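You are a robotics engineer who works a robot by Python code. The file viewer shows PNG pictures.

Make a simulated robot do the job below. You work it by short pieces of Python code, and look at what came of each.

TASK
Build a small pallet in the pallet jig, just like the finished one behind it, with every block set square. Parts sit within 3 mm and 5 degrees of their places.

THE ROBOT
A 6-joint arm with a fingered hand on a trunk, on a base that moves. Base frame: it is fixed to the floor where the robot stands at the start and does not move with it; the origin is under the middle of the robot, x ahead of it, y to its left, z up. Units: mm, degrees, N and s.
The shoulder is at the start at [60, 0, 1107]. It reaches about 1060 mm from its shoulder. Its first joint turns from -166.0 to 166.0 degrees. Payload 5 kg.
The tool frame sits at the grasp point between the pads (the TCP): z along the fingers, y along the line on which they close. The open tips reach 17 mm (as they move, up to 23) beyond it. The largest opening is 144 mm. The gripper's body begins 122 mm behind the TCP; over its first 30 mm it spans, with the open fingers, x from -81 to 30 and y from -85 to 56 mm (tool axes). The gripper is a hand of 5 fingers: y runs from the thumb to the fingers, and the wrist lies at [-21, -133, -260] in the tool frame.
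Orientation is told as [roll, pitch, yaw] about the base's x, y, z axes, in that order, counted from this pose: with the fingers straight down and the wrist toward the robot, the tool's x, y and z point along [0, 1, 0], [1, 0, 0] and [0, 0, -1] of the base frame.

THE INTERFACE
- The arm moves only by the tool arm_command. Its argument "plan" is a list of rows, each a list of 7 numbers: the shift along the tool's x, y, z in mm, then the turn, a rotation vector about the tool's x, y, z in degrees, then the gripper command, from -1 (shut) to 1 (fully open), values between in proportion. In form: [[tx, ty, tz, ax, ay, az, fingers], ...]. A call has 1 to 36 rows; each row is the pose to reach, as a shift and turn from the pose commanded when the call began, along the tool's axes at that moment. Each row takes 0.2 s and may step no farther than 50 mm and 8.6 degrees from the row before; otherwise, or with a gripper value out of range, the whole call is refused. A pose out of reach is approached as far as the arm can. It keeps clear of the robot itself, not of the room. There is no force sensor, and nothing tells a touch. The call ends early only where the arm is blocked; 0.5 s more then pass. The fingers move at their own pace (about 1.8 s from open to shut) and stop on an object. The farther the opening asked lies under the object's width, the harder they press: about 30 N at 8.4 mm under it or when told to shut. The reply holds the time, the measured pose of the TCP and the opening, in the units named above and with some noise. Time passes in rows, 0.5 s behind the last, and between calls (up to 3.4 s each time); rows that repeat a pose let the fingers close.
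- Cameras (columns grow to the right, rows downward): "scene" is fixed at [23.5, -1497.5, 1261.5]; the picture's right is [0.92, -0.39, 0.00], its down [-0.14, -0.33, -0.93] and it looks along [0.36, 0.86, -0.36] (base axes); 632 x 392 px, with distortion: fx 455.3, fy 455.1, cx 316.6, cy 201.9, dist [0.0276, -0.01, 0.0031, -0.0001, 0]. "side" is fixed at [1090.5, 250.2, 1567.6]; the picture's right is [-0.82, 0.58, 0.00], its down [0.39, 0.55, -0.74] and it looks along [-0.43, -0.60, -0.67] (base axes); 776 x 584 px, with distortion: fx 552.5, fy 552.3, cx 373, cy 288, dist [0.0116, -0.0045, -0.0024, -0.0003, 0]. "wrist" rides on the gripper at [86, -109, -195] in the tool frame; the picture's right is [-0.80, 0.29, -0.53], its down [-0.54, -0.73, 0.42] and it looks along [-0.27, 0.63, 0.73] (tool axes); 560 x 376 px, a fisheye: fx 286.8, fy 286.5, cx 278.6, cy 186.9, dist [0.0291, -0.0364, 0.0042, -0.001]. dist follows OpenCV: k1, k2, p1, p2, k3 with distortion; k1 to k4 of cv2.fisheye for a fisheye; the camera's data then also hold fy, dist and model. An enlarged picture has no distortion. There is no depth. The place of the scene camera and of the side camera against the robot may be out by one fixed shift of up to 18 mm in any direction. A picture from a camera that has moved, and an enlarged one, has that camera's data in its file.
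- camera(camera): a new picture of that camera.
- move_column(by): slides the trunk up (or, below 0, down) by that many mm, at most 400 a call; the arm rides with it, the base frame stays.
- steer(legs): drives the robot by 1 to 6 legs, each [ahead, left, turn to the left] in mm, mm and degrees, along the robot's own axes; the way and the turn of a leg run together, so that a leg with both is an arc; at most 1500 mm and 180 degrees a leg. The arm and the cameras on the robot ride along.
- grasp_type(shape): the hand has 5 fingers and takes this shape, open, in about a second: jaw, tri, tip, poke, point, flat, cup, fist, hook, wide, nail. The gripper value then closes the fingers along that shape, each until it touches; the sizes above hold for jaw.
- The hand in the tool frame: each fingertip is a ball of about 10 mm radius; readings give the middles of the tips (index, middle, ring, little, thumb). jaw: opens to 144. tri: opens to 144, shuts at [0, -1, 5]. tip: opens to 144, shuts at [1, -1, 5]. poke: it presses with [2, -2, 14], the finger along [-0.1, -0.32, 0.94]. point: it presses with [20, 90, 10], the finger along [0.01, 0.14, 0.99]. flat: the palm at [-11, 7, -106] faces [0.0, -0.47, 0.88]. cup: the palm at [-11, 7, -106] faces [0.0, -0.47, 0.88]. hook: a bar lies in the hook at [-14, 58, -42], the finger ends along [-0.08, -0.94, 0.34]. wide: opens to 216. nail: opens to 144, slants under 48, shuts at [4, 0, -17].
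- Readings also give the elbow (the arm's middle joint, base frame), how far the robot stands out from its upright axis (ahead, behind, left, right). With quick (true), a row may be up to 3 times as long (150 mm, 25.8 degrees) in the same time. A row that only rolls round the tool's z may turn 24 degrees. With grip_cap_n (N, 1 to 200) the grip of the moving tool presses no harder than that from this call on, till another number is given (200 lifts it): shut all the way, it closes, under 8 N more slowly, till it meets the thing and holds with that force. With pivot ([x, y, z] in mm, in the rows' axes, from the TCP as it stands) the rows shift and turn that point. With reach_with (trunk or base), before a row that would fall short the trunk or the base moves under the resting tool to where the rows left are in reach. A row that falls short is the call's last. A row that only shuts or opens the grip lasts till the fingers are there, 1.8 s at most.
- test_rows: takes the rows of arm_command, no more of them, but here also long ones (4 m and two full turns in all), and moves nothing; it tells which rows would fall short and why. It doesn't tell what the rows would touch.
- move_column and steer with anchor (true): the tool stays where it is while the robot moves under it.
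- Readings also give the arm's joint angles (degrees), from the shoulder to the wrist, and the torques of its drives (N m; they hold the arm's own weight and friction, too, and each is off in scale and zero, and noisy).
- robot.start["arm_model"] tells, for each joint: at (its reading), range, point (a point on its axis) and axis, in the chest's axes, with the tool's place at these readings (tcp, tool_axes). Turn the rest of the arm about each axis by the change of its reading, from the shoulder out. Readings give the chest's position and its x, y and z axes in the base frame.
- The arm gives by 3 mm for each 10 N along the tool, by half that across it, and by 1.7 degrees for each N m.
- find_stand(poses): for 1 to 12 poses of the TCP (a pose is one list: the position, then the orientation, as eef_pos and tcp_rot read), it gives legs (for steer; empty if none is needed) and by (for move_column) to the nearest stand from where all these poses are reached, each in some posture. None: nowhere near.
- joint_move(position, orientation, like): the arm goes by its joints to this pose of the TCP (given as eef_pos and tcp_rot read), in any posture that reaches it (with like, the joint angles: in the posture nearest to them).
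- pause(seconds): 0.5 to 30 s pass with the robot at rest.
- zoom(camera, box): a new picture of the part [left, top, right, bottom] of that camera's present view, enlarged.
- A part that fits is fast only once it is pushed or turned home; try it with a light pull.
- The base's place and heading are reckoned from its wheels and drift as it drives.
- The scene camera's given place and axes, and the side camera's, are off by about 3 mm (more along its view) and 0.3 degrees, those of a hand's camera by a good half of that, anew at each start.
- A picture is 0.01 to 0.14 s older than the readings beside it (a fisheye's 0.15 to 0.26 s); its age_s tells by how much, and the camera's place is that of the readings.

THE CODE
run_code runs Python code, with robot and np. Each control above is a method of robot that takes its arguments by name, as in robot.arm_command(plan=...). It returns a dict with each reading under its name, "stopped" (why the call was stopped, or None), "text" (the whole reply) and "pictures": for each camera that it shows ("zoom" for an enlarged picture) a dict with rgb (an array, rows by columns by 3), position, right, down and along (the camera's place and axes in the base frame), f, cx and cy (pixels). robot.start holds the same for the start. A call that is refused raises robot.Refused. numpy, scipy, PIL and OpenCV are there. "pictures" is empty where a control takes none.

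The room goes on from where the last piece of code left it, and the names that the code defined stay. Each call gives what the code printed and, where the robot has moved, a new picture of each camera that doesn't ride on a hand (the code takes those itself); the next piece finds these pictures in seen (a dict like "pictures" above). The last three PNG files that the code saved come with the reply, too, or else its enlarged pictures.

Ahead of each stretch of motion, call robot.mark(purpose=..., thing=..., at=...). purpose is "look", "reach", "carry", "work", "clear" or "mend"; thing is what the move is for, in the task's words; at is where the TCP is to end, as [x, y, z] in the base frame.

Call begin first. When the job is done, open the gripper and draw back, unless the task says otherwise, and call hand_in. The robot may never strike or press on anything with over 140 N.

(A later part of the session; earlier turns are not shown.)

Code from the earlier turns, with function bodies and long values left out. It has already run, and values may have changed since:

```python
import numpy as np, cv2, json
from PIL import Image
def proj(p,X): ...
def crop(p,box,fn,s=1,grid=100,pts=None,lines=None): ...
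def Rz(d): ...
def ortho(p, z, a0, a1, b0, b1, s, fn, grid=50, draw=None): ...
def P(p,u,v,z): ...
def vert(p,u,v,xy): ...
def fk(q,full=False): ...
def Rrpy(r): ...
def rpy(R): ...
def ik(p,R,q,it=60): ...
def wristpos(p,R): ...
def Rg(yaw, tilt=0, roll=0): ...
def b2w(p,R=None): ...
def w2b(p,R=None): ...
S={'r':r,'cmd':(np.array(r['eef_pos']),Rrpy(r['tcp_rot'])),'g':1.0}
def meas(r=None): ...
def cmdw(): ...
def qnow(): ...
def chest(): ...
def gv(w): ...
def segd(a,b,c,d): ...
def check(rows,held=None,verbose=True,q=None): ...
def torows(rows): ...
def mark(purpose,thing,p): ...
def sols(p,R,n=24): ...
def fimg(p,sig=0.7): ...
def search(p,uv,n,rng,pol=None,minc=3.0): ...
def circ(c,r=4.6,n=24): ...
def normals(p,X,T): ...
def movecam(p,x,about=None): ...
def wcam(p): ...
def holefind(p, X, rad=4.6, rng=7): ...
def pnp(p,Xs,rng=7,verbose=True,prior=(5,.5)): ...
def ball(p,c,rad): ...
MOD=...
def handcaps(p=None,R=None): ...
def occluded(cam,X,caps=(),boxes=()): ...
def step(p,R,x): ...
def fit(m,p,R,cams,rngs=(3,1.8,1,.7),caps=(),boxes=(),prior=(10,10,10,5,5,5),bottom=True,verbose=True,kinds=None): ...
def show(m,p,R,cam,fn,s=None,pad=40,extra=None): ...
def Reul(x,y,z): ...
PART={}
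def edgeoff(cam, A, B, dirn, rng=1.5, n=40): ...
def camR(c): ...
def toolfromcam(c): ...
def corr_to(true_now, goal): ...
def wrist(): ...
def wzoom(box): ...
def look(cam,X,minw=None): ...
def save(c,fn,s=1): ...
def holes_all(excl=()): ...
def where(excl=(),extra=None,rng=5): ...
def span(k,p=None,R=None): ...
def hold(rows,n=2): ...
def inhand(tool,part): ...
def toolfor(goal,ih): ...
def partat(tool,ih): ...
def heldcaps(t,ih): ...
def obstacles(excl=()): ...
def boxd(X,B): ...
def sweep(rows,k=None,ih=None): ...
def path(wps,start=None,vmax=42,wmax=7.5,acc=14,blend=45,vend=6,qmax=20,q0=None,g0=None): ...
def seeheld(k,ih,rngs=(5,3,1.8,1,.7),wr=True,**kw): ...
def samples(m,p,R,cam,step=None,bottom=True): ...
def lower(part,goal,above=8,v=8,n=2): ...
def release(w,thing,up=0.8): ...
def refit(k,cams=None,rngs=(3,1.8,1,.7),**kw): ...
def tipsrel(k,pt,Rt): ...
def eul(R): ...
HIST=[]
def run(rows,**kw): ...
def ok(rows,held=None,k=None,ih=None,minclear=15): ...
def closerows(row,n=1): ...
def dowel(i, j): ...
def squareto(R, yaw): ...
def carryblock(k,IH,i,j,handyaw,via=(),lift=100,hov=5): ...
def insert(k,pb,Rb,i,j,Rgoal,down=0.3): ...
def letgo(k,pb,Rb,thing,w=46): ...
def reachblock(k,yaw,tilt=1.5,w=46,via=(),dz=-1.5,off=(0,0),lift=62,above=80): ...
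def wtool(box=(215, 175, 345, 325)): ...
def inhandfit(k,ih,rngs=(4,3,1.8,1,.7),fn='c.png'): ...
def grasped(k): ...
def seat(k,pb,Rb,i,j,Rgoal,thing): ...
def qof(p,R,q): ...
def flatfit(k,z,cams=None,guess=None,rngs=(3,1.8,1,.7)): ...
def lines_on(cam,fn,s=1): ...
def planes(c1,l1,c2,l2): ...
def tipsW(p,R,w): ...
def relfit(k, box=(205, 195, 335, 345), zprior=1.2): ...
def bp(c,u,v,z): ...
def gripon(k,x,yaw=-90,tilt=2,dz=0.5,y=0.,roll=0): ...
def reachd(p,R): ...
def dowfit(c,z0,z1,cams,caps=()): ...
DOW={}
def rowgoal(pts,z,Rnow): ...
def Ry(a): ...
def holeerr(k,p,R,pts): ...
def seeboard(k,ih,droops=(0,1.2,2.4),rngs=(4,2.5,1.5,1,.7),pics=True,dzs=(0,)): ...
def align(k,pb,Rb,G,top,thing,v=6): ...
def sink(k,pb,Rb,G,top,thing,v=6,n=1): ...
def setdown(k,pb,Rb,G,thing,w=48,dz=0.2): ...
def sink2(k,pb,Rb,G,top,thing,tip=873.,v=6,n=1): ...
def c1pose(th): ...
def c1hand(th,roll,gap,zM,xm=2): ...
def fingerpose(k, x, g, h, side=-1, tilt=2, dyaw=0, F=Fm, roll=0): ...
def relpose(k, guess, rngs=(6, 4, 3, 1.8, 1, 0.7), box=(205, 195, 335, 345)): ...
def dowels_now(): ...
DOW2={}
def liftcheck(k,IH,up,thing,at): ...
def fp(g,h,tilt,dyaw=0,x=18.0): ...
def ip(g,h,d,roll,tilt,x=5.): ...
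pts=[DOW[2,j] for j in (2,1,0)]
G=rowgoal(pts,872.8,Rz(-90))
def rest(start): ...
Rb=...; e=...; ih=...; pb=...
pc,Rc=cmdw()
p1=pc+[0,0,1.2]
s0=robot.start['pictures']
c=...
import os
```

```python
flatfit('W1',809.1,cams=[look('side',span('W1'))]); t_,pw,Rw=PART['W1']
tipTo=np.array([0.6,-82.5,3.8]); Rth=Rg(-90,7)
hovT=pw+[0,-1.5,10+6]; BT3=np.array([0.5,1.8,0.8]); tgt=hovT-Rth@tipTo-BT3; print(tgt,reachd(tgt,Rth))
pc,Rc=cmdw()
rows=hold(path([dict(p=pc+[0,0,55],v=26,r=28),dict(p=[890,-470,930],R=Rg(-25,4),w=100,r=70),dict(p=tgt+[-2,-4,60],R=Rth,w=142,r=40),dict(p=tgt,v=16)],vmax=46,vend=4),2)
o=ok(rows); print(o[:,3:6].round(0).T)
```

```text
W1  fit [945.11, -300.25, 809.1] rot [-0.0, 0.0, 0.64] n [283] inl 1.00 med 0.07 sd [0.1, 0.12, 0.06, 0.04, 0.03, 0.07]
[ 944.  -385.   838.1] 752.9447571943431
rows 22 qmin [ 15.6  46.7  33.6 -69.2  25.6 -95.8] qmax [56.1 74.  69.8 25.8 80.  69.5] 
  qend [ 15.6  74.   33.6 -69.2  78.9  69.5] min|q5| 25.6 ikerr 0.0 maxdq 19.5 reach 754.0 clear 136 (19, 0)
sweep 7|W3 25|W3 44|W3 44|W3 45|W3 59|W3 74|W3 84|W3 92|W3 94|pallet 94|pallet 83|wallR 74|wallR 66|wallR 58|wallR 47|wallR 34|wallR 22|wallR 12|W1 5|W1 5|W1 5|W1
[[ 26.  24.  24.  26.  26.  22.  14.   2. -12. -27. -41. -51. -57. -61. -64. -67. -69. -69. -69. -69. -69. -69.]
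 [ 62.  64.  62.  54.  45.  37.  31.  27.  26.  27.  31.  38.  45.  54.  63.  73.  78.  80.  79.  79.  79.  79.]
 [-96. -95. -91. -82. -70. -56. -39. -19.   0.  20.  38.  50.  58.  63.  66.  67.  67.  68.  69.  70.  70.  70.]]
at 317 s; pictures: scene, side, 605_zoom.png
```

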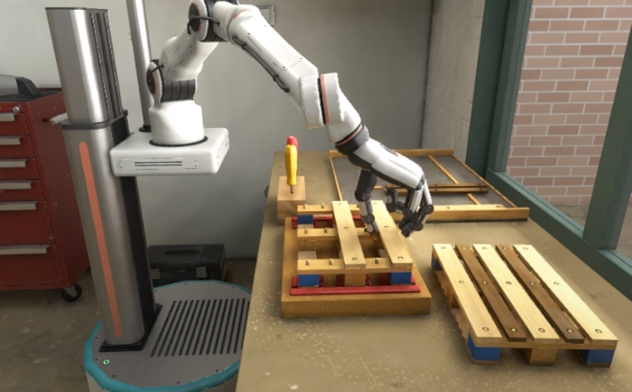

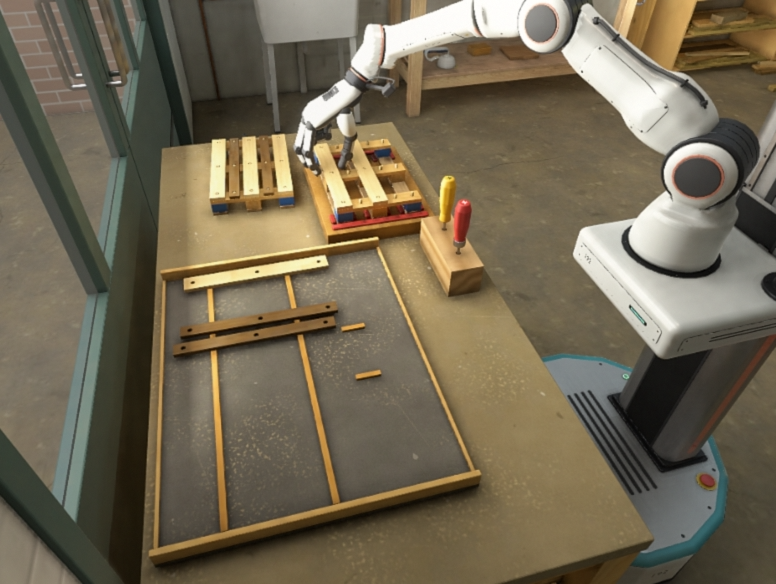

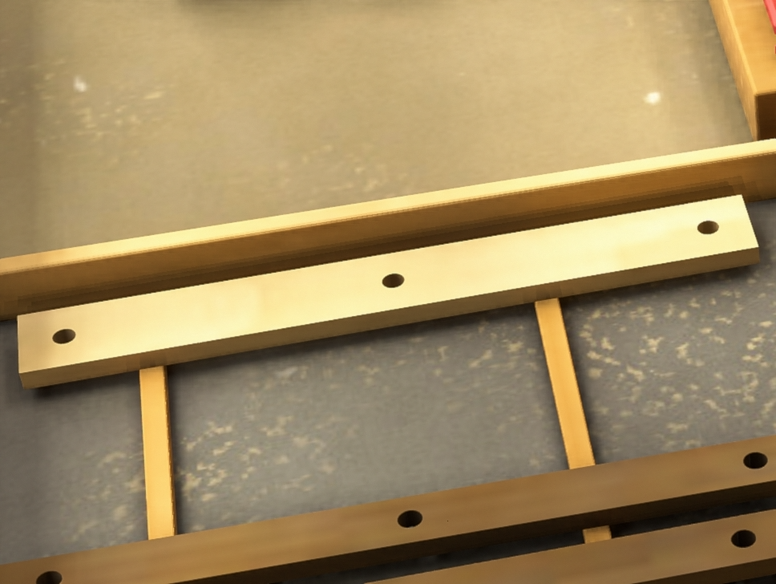

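```python
mark('reach','deck board',rows[-1][0]); r=run(rows)
print(S['r']['fingertips'])
w_=wrist(); save(w_,'a.png',1.8)
try:
    pt,Rt,wf,x=where(excl=('C1','C2','C3','B1','B2','B3','B4','K1','K2','K3','K4','K5')); tipsrel('W1',pt,Rt)
except Exception as ex: print(ex)
pm,Rm=meas(); tipsrel('W1',pm,Rm)
X=np.array([pw+[-30,-20,0],pw+[30,20,45]]); zs=look('side',X); zc=look('scene',X)
Tw=pm+Rm@np.array(S['r']['fingertips'][4])
crop(zs,(0,0,776,584),'b.png',1.3,grid=0,pts=proj(zs,np.array([Tw,pw]))); crop(zc,(0,0,632,392),'c.png',1.6,grid=0,pts=proj(zc,np.array([Tw,pw])))
```

```text
t 322.0 at [ 943.8 -383.5  839.4] [ -0.1  -6.7 -89.9] err [-0.2  1.5  1.3] [0.3, 0.1, 0.09] w 138.0 stopped None
[[12.4, 80.4, 5.4], [-12.3, 80.6, 6.1], [-36.1, -8.7, -79.3], [-50.5, -12.3, -87.8], [0.4, -81.9, 3.1]]
pnp 1 [0.05, 2.22, -0.47, 0.08, 0.0, 0.02] res px [0.0]
 true tcp [ 945.  -382.3  838.8] [-0.08, -6.77, -89.77] | vs cam-reading [ 0.1  2.4 -0.7] vs reading [ 1.2  1.2 -0.6] vs cmd [1.  2.7 0.6]
 tips in part frame [[10.8, -162.6, 33.8], [-13.9, -162.7, 33.1], [-0.0, -1.1, 16.9]]
 tips in part frame [[9.4, -163.8, 34.3], [-15.3, -163.9, 33.7], [-1.0, -2.2, 17.7]]
at 322 s; pictures: scene, side, a.png, b.png, c.png
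```

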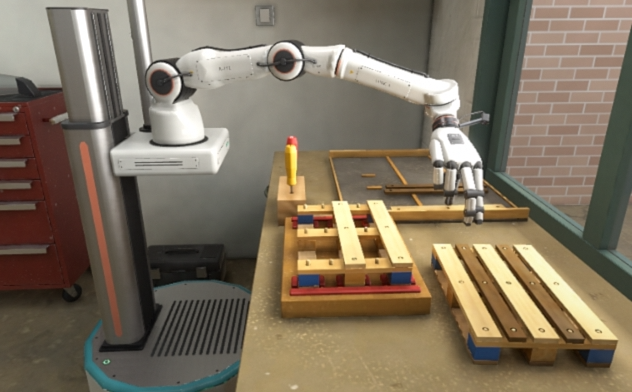

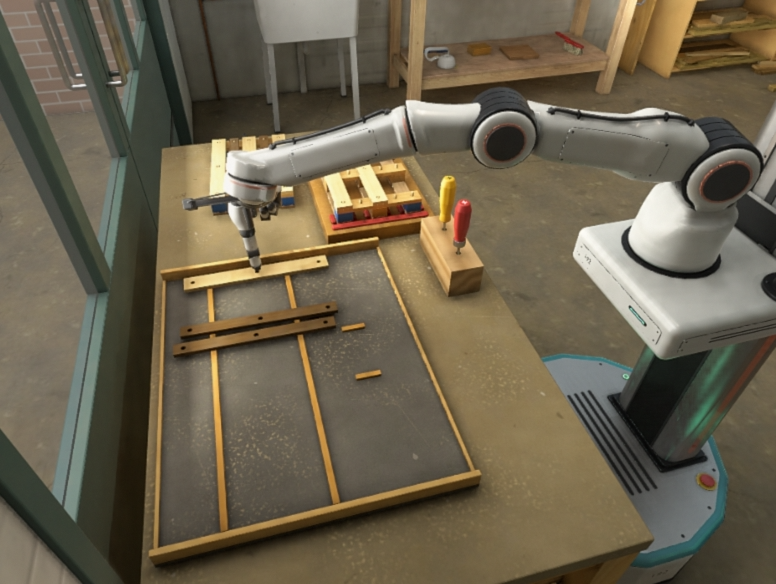

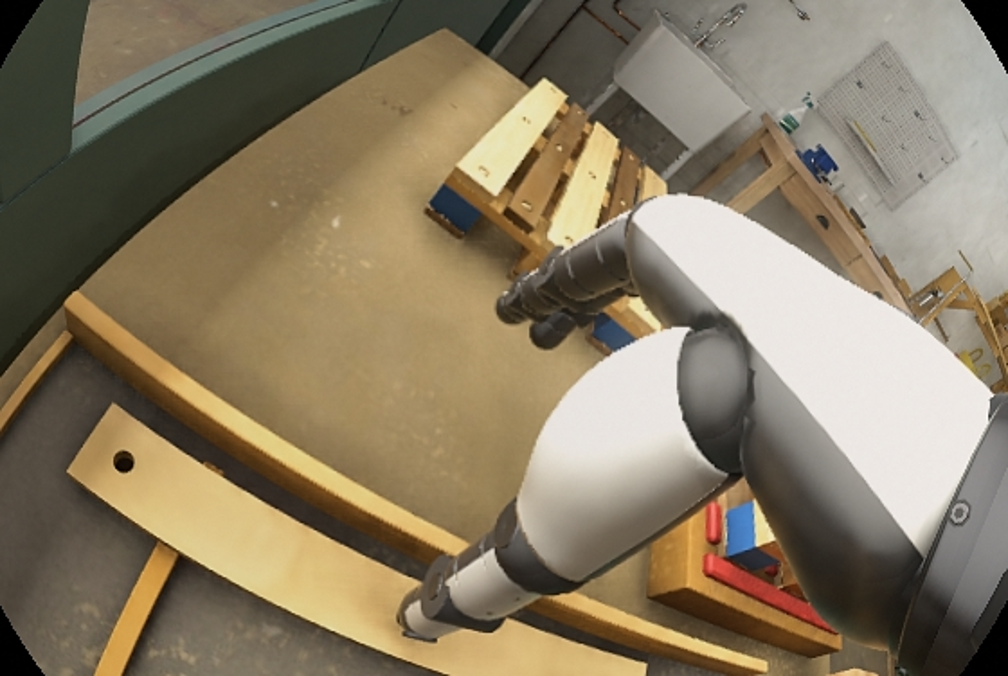

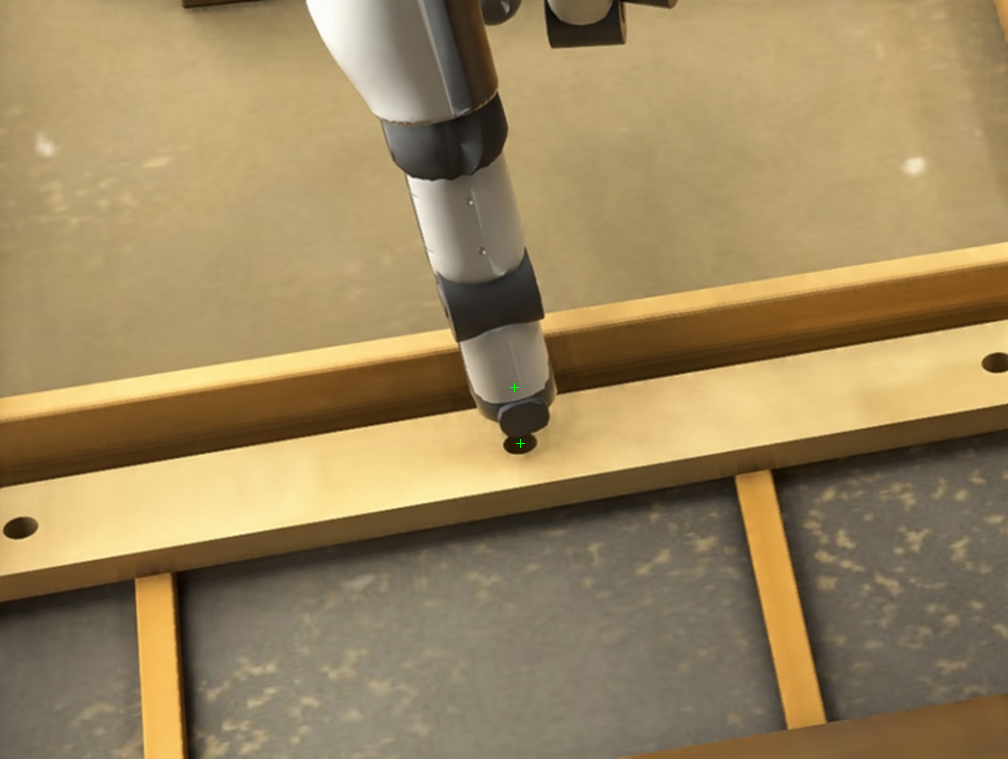

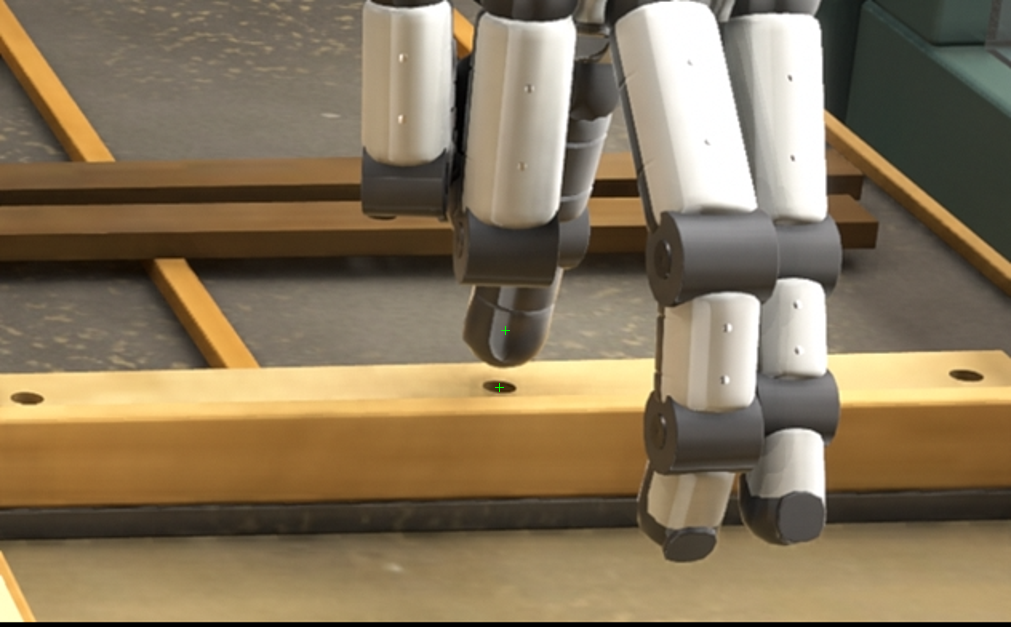

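```python
pc,Rc=cmdw(); p1=pc+[0.4,0.3,-11.3]; p2=p1+[0,47,0]
rows=hold(path([dict(p=p1,v=5,r=.5),dict(p=p1+[0,4,0],v=3,r=.5),dict(p=p2,v=9)],vend=3,acc=4),1); o=check(rows)
mark('work','deck board',p2); r=run(rows)
pm,Rm=meas(); Tw=pm+Rm@np.array(S['r']['fingertips'][4]); print(Tw)
za=look('side',np.r_[span('W1'),span('W1')+[0,50,0]]); save(za,'a.png',1.4)
```

```text
rows 11 qmin [ 12.1  70.6  34.5 -70.   77.6  70.5] qmax [ 15.7  74.3  41.7 -69.1  78.   76. ] 
  qend [ 12.1  70.6  41.7 -70.   77.9  76. ] min|q5| 77.6 ikerr 0.0 maxdq 1.4 reach 753.0 clear 136 (2, 0)
t 324.7 at [ 945.9 -334.8  828.8] [  0.1  -6.2 -89.9] err [1.5 2.8 2. ] [0.8, -0.1, 0.11] w 135.6 stopped None
[ 945.7 -254.1  817. ]
at 325 s; pictures: scene, side, a.png
```

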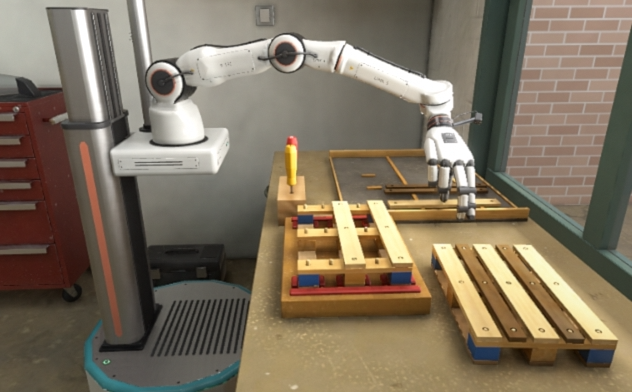

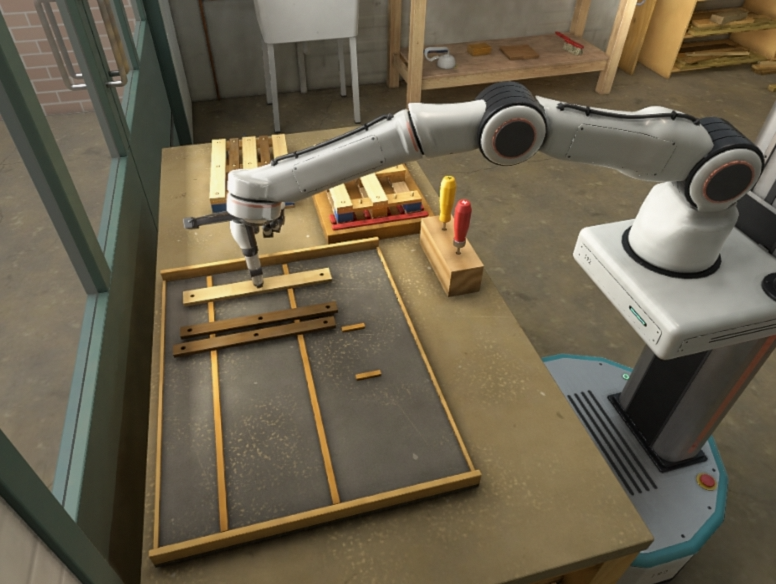

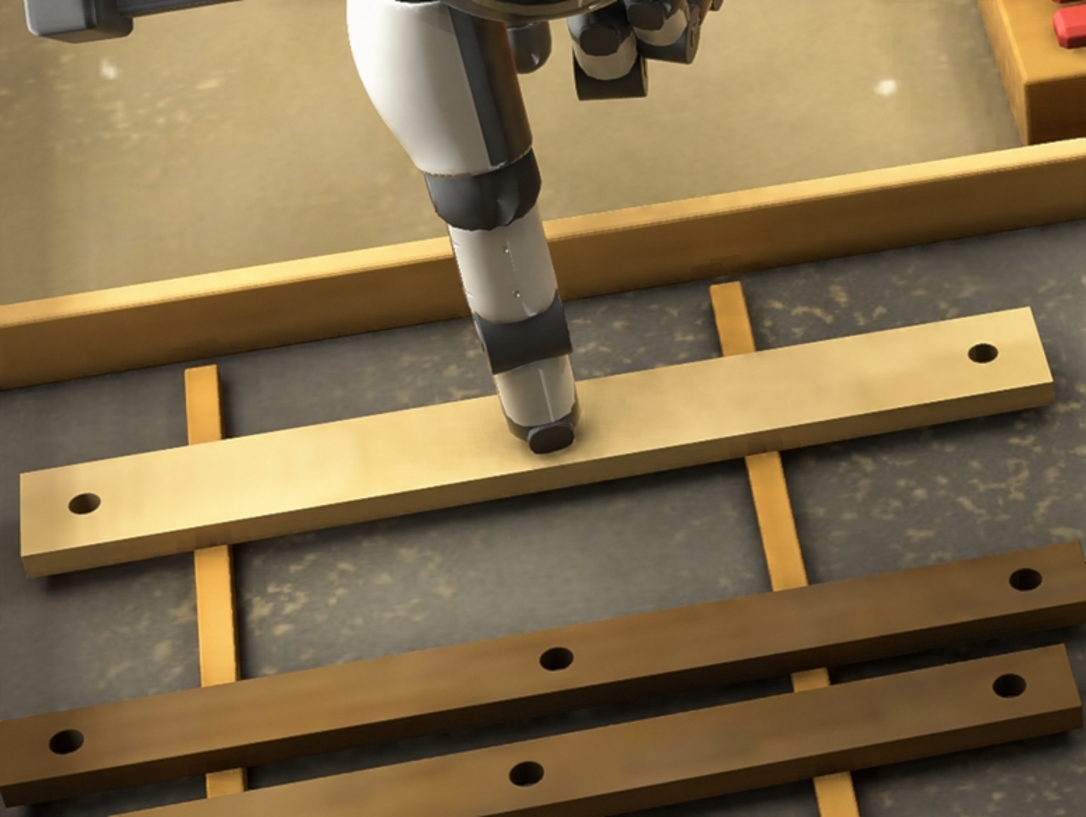

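```python
flatfit('W1',809.1,cams=[za],guess=pw+[0.3,45.5,0],rngs=(5,3,1.8,1,.7))
g=gripon('W1',-30,-90,tilt=1.5,dz=0.3); tgt=g[0]-[0.6,2.2,1.0]; print(g[0],rpy(g[1]))
pc,Rc=cmdw()
rows=hold(path([dict(p=pc+[0,2,32],w=112,v=14,r=14),dict(p=tgt+[2,-4,50],R=g[1],w=48,v=17,r=16),dict(p=tgt,v=13)],vend=3,acc=8),2)
o=ok(rows); print([round((r_[2]+1)/2*142.3) for r_ in rows],[round(r_[0][2]) for r_ in rows])
```

```text
W1  fit [946.54, -257.78, 809.1] rot [-0.0, -0.0, 0.1] n [254] inl 1.00 med 0.05 sd [0.1, 0.11, 0.06, 0.03, 0.03, 0.06]
[ 915.7 -259.6  809.4] [  0.   -1.5 -89.9]
rows 14 qmin [  8.5  58.9  41.7 -70.   72.3  74.4] qmax [ 12.2  70.1  58.8 -64.3  79.3  84.5] 
  qend [  8.5  61.8  58.8 -64.5  72.3  84.5] min|q5| 72.3 ikerr 0.0 maxdq 3.9 reach 742.0 clear 166 (0, 0)
sweep 0|W1 13|W1 26|W1 30|W1 32|wallR 25|wallR 26|wallR 23|wallR 13|W1 4|W1 3|W1 0|floor 0|floor 0|floor
[136, 125, 109, 94, 81, 67, 52, 48, 48, 48, 48, 48, 48, 48] [833, 845, 857, 859, 859, 859, 857, 847, 835, 822, 812, 808, 808, 808]
at 327 s; pictures: scene, side
```

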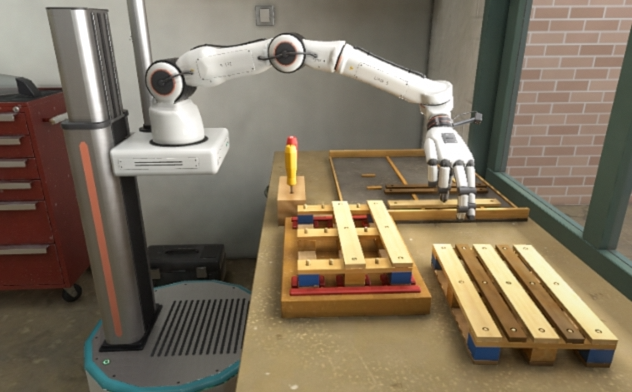

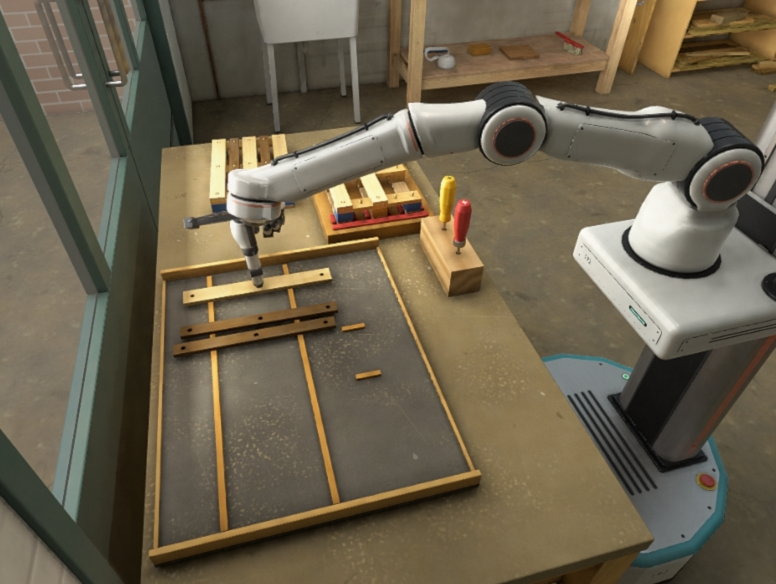

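```python
tgt=g[0]-[0.6,2.2,0.7]+[0,3.2,0]
rows=hold(path([dict(p=pc+[0,0,12],w=142,v=12,r=4),dict(p=pc+[0,6,34],w=120,v=14,r=12),dict(p=tgt+[2,-2,50],R=g[1],w=48,v=16,r=14),dict(p=tgt,v=13)],vend=3,acc=8),2)
o=check(rows); print([round((r_[2]+1)/2*142.3) for r_ in rows],[round(r_[0][2]) for r_ in rows])
mark('reach','deck board',rows[-1][0]); r=run(rows)
a,d=relpose('W1',PART['W1'][1:],rngs=(4,3,1.8,1,.7)); pm,Rm=meas(); print((pm+np.array(S['r']['fingertips'])@Rm.T)[[0,1,4]])
```

```text
rows 14 qmin [  8.3  58.5  41.7 -70.   72.4  74.4] qmax [ 12.2  70.1  59.  -64.4  79.7  84.6] 
  qend [  8.3  61.7  59.  -64.5  72.4  84.6] min|q5| 72.4 ikerr 0.0 maxdq 3.7 reach 742.0 clear 166 (0, 0)
[142, 135, 119, 103, 88, 73, 57, 48, 48, 48, 48, 48, 48, 48] [833, 846, 858, 860, 860, 859, 859, 850, 837, 824, 813, 809, 809, 809]
t 330.5 at [ 915.7 -257.7  809.1] [ -0.3  -1.3 -89.9] err [0.5 0.9 0.4] [0.2, 0.3, -0.01] w 48.5 stopped None
  fit [30.63, 0.32, 0.83] rot [-178.71, 0.3, 0.21] n [68] inl 1.00 med 0.01 sd [0.53, 0.95, 1.75, 0.57, 0.59, 0.47]
 tips in part frame [[-17.9, -33.8, -3.3], [-42.1, -33.8, -4.3], [-29.7, 35.4, -3.4]]
[[ 928.3 -291.8  804.8]
 [ 904.1 -291.8  803.8]
 [ 916.7 -222.5  804.7]]
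at 331 s; pictures: scene, side, c.png
```

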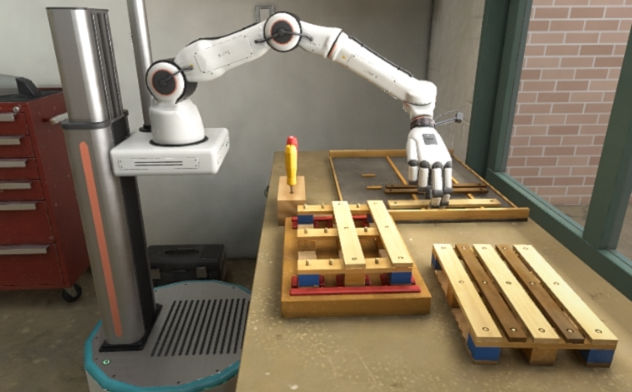

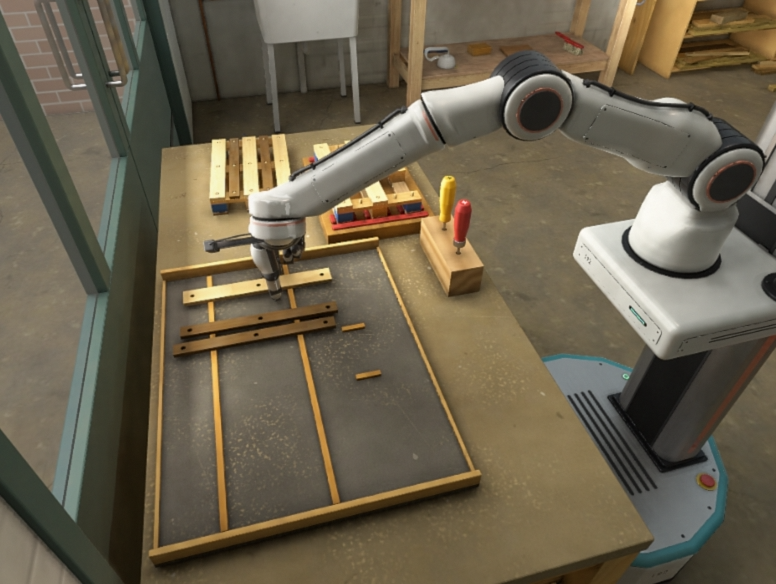

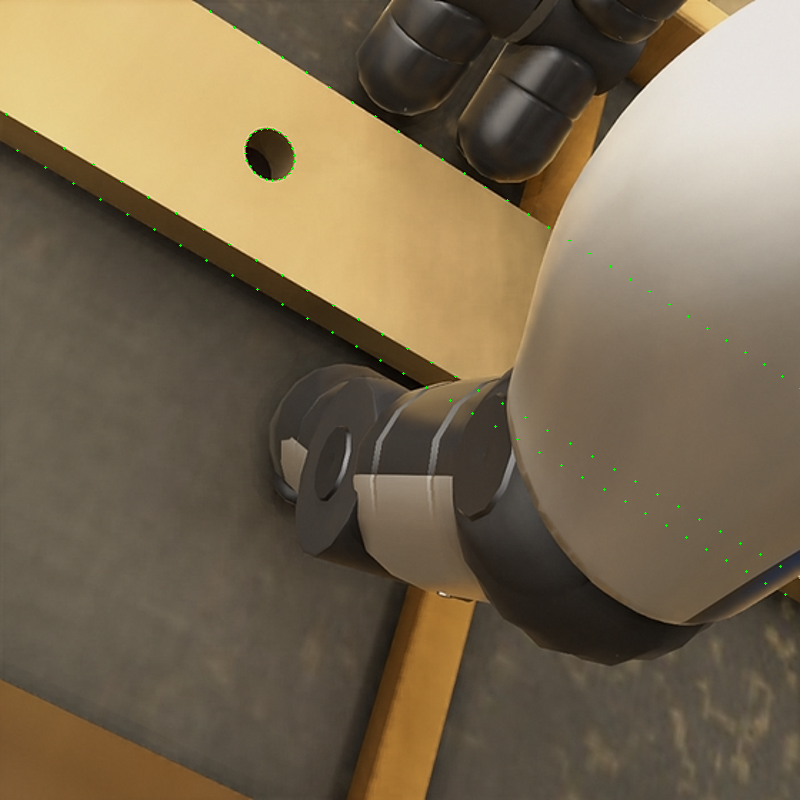

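```python
pc,Rc=cmdw(); p1=pc+[0,-1.0,-0.4]
mark('reach','deck board',p1); r=run([(p1,Rc,-1.)],grip_cap_n=15)
IH=(np.array([30.6,-1.5,0.8]),Rg(-90,1.4).T)
pts=[DOW[0,j] for j in (2,1,0)]; G=rowgoal(pts,872.8,Rz(-90)); print(G[0],eul(G[1]))
tg=toolfor((G[0]+[0,0,18]-[1.0,1.0,-0.8],G[1]@Ry(-1.3)),IH); print(tg[0],rpy(tg[1]))
pc,Rc=cmdw(); up=path([dict(p=pc+[0,2,17],v=8)],vend=6,acc=5)
def rest(start): return hold(path([dict(p=pc+[-6,0,112],v=28,r=55),dict(p=[720,-480,932],R=Rg(-140,1.5),r=90),dict(p=tg[0]+[3,0,36],R=tg[1],r=28),dict(p=tg[0],v=14)],vmax=46,start=start),2)
o=ok(up+rest(up[-1][:2]),heldcaps('W',IH),'W1',IH); print(o[:,3:6].round(0).T)
```

```text
t 331.2 at [ 915.8 -256.6  809.5] [ -0.1  -1.3 -89.9] err [0.6 3.  1.2] [0.2, 0.1, -0.0] w 37.6 stopped None
[ 567.7 -551.   872.8] [  0.    0.  -90.2]
[ 565.3 -521.4  891.7] [  1.3  -1.4 179.8]
rows 24 qmin [  8.2  50.1  57.2 -68.8  72.9  77.4] qmax [ 43.3  61.1  62.6 -63.8 118.6 104.5] 
  qend [ 43.3  53.3  61.9 -63.8 114.9 104.5] min|q5| 72.9 ikerr 0.0 maxdq 3.9 reach 709.0 clear 59 (21, 8)
sweep 6|floor|11.3|floor 12|floor|17.1|floor 17|floor|22.5|floor 31|floor|36.0|floor 45|wallR|59.8|wallR 64|wallR|75.1|wallR 80|wallR|85.7|wallR 88|wallR|93.1|wallR 92|wallR|87.4|W3 60|W3|62.9|W3 43|W3|46.1|W3 41|W3|46.5|BB3d 42|W3|47.5|BB3d 43|W3|47.6|C1d 43|W2|47.3|BB2d 42|W2|46.6|BB2d 42|W2|45.4|C1d 41|W2|44.2|C1d 40|BB1d|39.8|BB1d 34|BB1d|29.1|BB1d 24|C3|16.2|BB1d 16|C3|6.7|BB1d 16|C3|6.7|BB1d 16|C3|6.7|BB1d
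[[-64. -64. -64. -64. -64. -64. -65. -65. -66. -66. -67. -67. -68. -69. -69. -69. -68. -68. -67. -66. -65. -64. -64. -64.]
 [ 73.  73.  74.  74.  76.  78.  81.  84.  87.  91.  94.  98. 102. 106. 109. 112. 115. 117. 119. 118. 116. 115. 115. 115.]
 [ 84.  84.  83.  82.  80.  78.  77.  79.  81.  82.  83.  84.  85.  86.  88.  91.  94.  97.  99. 102. 103. 105. 105. 105.]]
at 331 s; pictures: scene, side
```

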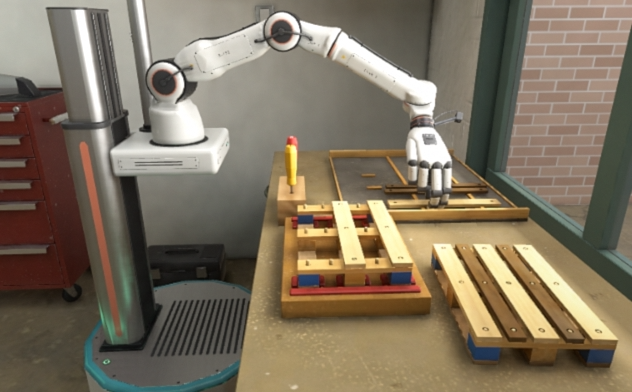

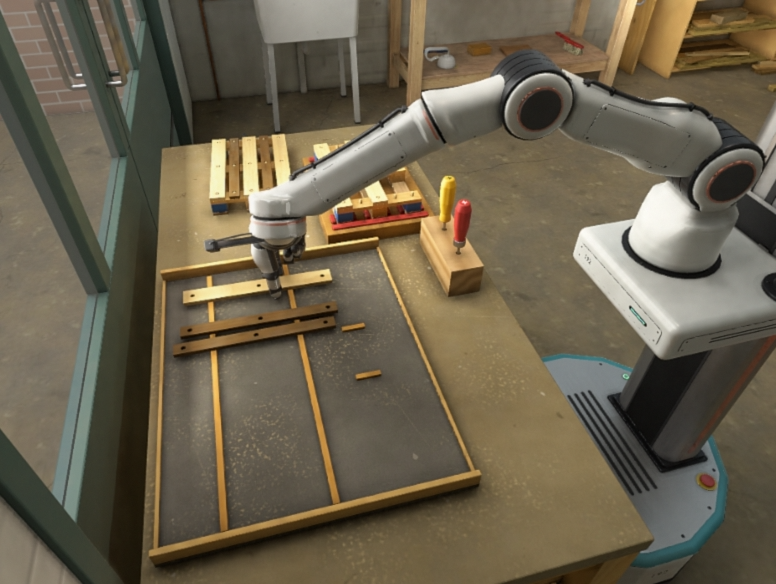

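```python
ih,good=liftcheck('W1',IH,[(pc,Rc,-1.)]*2+up,'deck board',tg[0])
if good:
    dy=eul(IH[1].T@ih[1])[2]; IH=(IH[0],IH[1]@Rz(dy*.6))
    tg=toolfor((G[0]+[0,0,18.5]-[1.0,1.0,-0.8],G[1]@Ry(-1.3)),IH)
    rows=rest(None); r=run(rows)
    pb,Rb=seeboard('W1',IH,droops=(0,1,2),dzs=(0,-1.5)); e=holeerr('W1',pb,Rb,pts)
```

```text
t 332.8 at [ 915.7 -257.4  826.9] [ -0.2  -1.4 -89.9] err [0.6 0.3 1.6] [0.1, 0.2, -0.01] w 28.9 stopped None
 in hand [31.2 -1.3  1.6] [ 0.1  0.7 -2.2] [66] 0.98 tips [[-18.7, -26.1, -3.4], [-42.3, -24.6, -4.3], [-31.3, 26.7, -3.9]]
t 337.5 at [ 564.9 -521.4  892.4] [   1.2   -1.7 -178.8] err [ 0.3 -0.   0.2] [0.09, 0.27, 0.08] w 28.8 stopped None
 expect [ 567.1 -552.   892.2] [ -0.3  -1.2 -90.1] 
 fit [567.64, -552.92, 890.71] [0.02, 0.43, -91.19] n [148, 206] inl 0.99 med 0.06 sd [0.06, 0.18, 0.08, 0.04, 0.46, 0.03] scores [351, 351, 351, 351, 351, 351]
 hole bottoms - dowel tips [[2.3, -2.0, 9.7], [-0.1, -1.9, 8.7], [-2.4, -1.7, 7.7]]
at 338 s; pictures: scene, side, c.png, a.png, b.png
```

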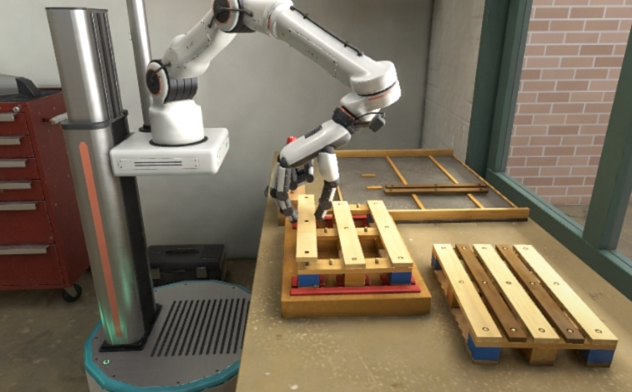

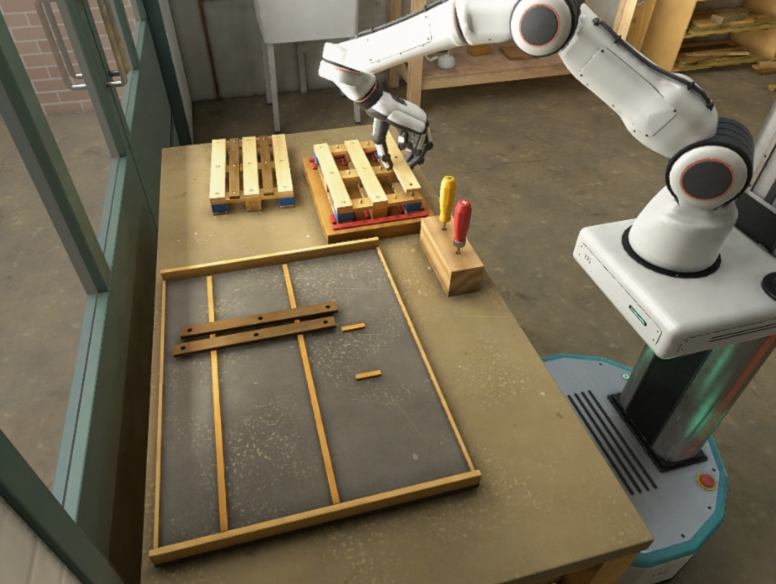

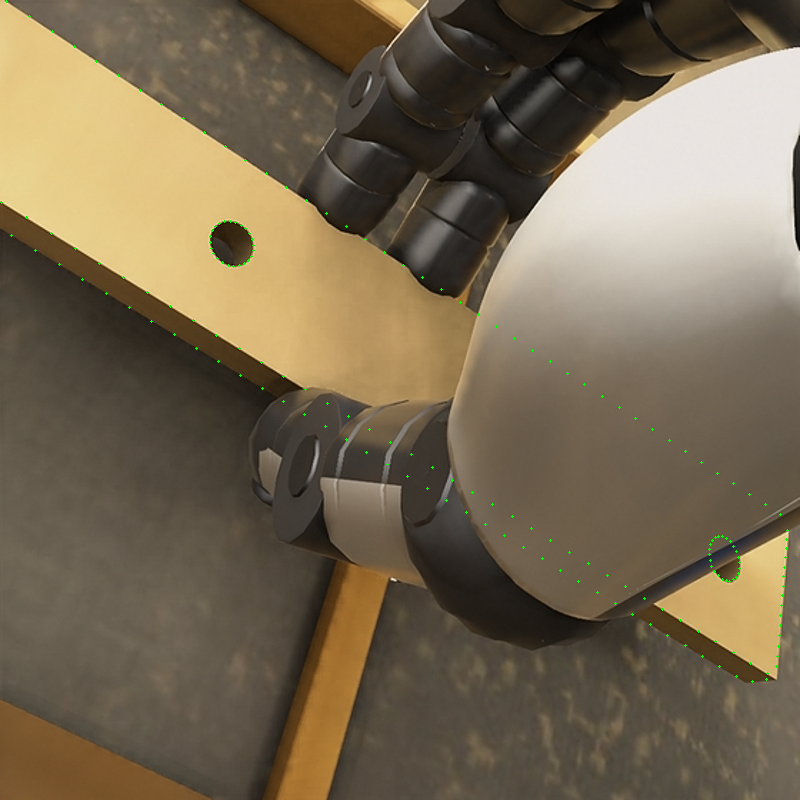

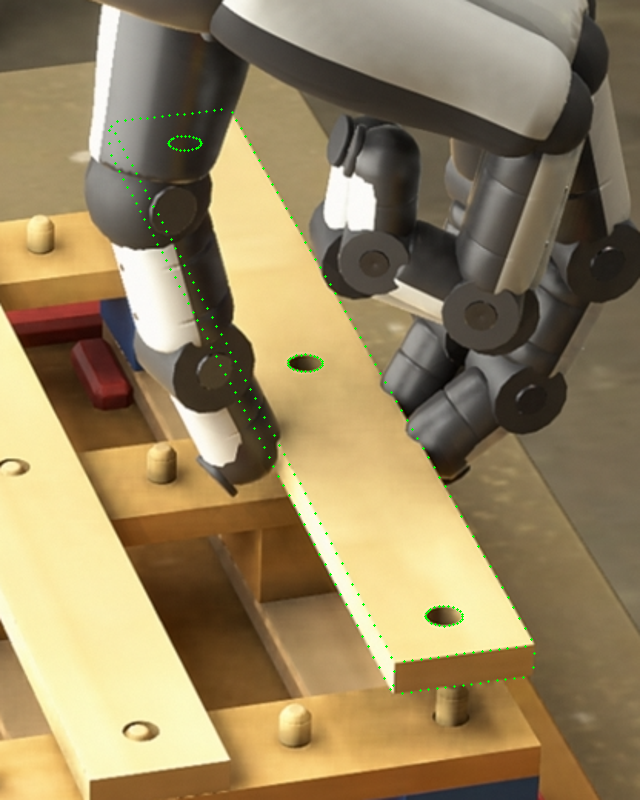

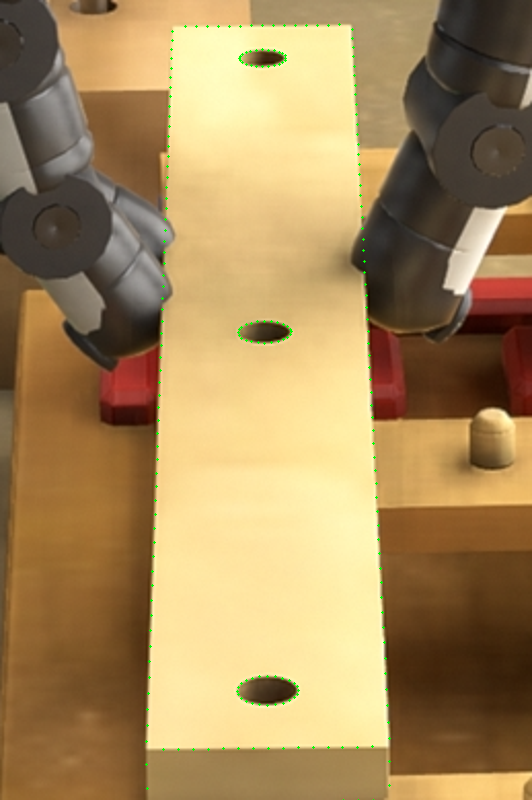

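```python
pb,Rb=seeboard('W1',inhand(meas(),(pb,Rb)),droops=(0,1),pics=False); e=holeerr('W1',pb,Rb,pts)
assert S['fq']['inl']>.9
ih=align('W1',pb,Rb,G,886.0,'deck board')
pb,Rb=seeboard('W1',ih,droops=(0,.6)); e=holeerr('W1',pb,Rb,pts)
if np.abs(e[:,:2]).max()<2.8 and S['fq']['inl']>.9 and e[:,2].min()>-.5:
    ih=sink2('W1',pb,Rb,G,872.0,'deck board')
    pb,Rb=seeboard('W1',ih,droops=(0,-1.5,1.5),dzs=(0,3)); e=holeerr('W1',pb,Rb,pts)
    if e[:,2].max()<-5 and S['fq']['inl']>.9:
        pc,Rc=cmdw(); mark('clear','deck board',pc); run([(pc,Rc,gv(45))]); PART['W1']=('W',G[0].copy(),G[1])
        c=refit('W1'); show(MOD['W'],*PART['W1'][1:],c[0],'a.png',pad=70); show(MOD['W'],*PART['W1'][1:],c[1],'b.png',pad=70)
```

```text
expect [ 567.6 -552.9  890.7] [  0.    0.4 -91.2] 
 fit [567.67, -553.07, 890.76] [0.05, 0.43, -91.2] n [148, 221] inl 0.98 med 0.07 sd [0.06, 0.18, 0.08, 0.04, 0.47, 0.03] scores [363, 363]
 hole bottoms - dowel tips [[2.3, -2.2, 9.7], [-0.1, -2.0, 8.8], [-2.4, -1.9, 7.8]]
t 338.2 at [ 564.5 -518.8  886.5] [   1.9   -1.5 -178. ] err [ 0.4  0.6 -0.7] [-0.17, -0.0, -0.13] w 28.8 stopped None
 expect [ 567.7 -550.4  885.3] [  0.3  -0.3 -90.4] 
 fit [568.74, -550.42, 886.07] [0.22, -0.31, -90.34] n [150, 223] inl 0.97 med 0.09 sd [0.06, 0.18, 0.08, 0.04, 0.51, 0.04] scores [360, 360]
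 hole bottoms - dowel tips [[1.4, 0.4, 3.3], [1.0, 0.5, 4.1], [0.7, 0.6, 4.8]]
t 339.7 at [ 563.7 -519.1  873.1] [   1.3   -1.5 -177.9] err [ 0.7  0.8 -0.2] [0.11, -0.2, -0.21] w 25.6 stopped None
 expect [ 568.  -550.7  872.3] [  0.2   0.3 -90.3] 
 fit [568.06, -550.35, 872.87] [0.43, -0.03, -90.16] n [143, 210] inl 0.98 med 0.08 sd [0.06, 0.18, 0.08, 0.05, 0.56, 0.04] scores [346, 346, 346, 346, 345, 345]
 hole bottoms - dowel tips [[0.4, 0.5, -9.2], [0.4, 0.6, -9.1], [0.4, 0.7, -9.1]]
t 341.3 at [ 563.7 -519.1  873. ] [   1.3   -1.5 -177.9] err [ 0.7  0.8 -0.3] [0.11, -0.2, -0.21] w 45.8 stopped None
W1  fit [568.06, -550.36, 872.67] rot [0.42, -0.02, -90.16] n [156, 238] inl 0.98 med 0.08 sd [0.06, 0.17, 0.08, 0.04, 0.54, 0.04]
at 341 s; pictures: scene, side, a.png, b.png
```

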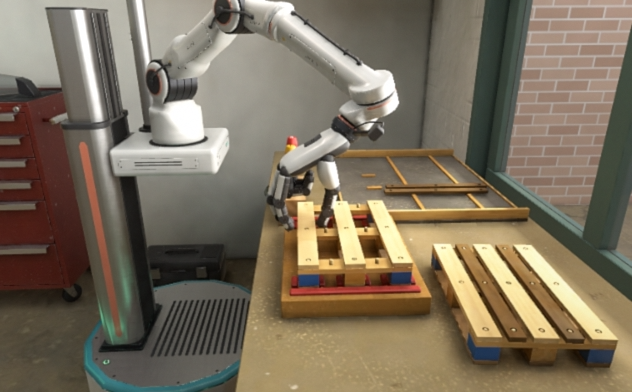

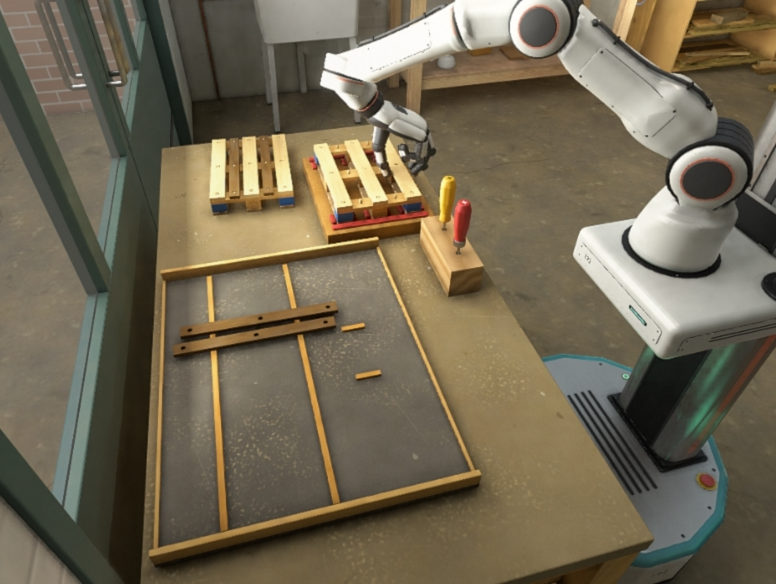

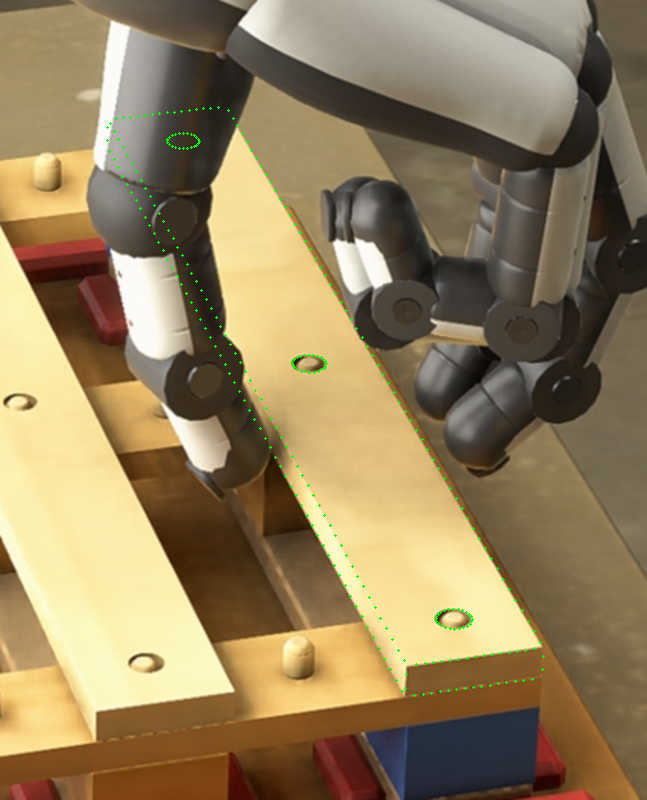

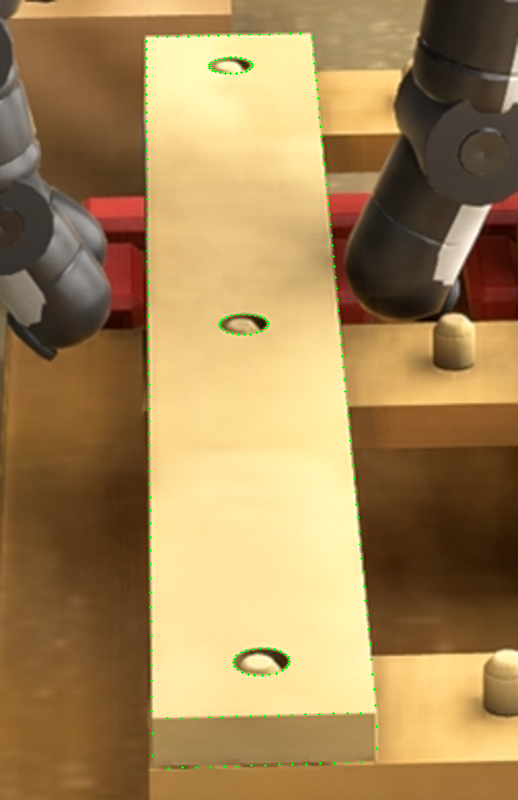

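```python
for k in ['D2','D1']: flatfit(k,809.1,cams=[look('side',span(k))])
SD={}
for j,kc in enumerate(['C1','C3','C2']):
    X=np.array([dowel(i,j)+[da,0,dz] for i in (0,2) for da in (-10,10) for dz in (25,45)]); cams=[look('side',X),look('scene',X)]
    for i,x in ((1,-40.92),(3,40.92)):
        c=PART[kc][1]+Rz(eul(PART[kc][2])[2])@[x,0,9]; q,e=dowfit(c,863.6,873.05,cams,handcaps()); SD[i,j]=q
        print(i,j,'board',c.round(2).tolist(),'seen',q.round(2).tolist(),round(e,2),'before',DOW2[i,j].round(2).tolist())
    if j==0: save(cams[0],'a.png',1.3); save(cams[1],'b.png',1.6)
T=np.array([h['r']['fingertips'] for h in HIST if h['r'].get('shape')=='tri' and 44<h['r']['gripper_width']<51]); Wd=np.array([h['r']['gripper_width'] for h in HIST if h['r'].get('shape')=='tri' and 44<h['r']['gripper_width']<51]); print(len(T),Wd.mean(),T.mean(0)[[0,1,4]])
```

```text
D2  fit [965.26, -118.68, 809.09] rot [0.0, 0.0, -0.03] n [273] inl 1.00 med 0.05 sd [0.12, 0.1, 0.07, 0.03, 0.03, 0.05]
D1  fit [952.87, -160.11, 809.1] rot [0.0, 0.0, -0.68] n [256] inl 0.99 med 0.07 sd [0.11, 0.1, 0.06, 0.03, 0.03, 0.06]
1 0 board [609.4, -418.6, 872.99] seen [609.4, -417.99, 873.05] 0.08 before [609.39, -417.74, 872.75]
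3 0 board [691.24, -418.37, 872.99] seen [691.0, -418.25, 872.86] 0.08 before [690.98, -419.89, 873.7]
1 1 board [607.99, -550.43, 872.9] seen [607.79, -549.83, 872.66] 0.08 before [607.9, -550.74, 873.22]
3 1 board [689.83, -550.12, 872.9] seen [689.67, -550.46, 873.04] 0.06 before [689.82, -550.44, 873.26]
1 2 board [607.96, -682.82, 872.97] seen [608.04, -682.65, 872.87] 0.1 before [608.12, -682.74, 873.08]
3 2 board [689.8, -682.72, 872.97] seen [689.91, -682.62, 872.9] 0.09 before [689.87, -682.59, 873.1]
32 47.581250000000004 [[ 12.5  33.8   5.9]
 [-12.   33.9   5.7]
 [  0.  -35.6   4.1]]
at 341 s; pictures: a.png, b.png
```

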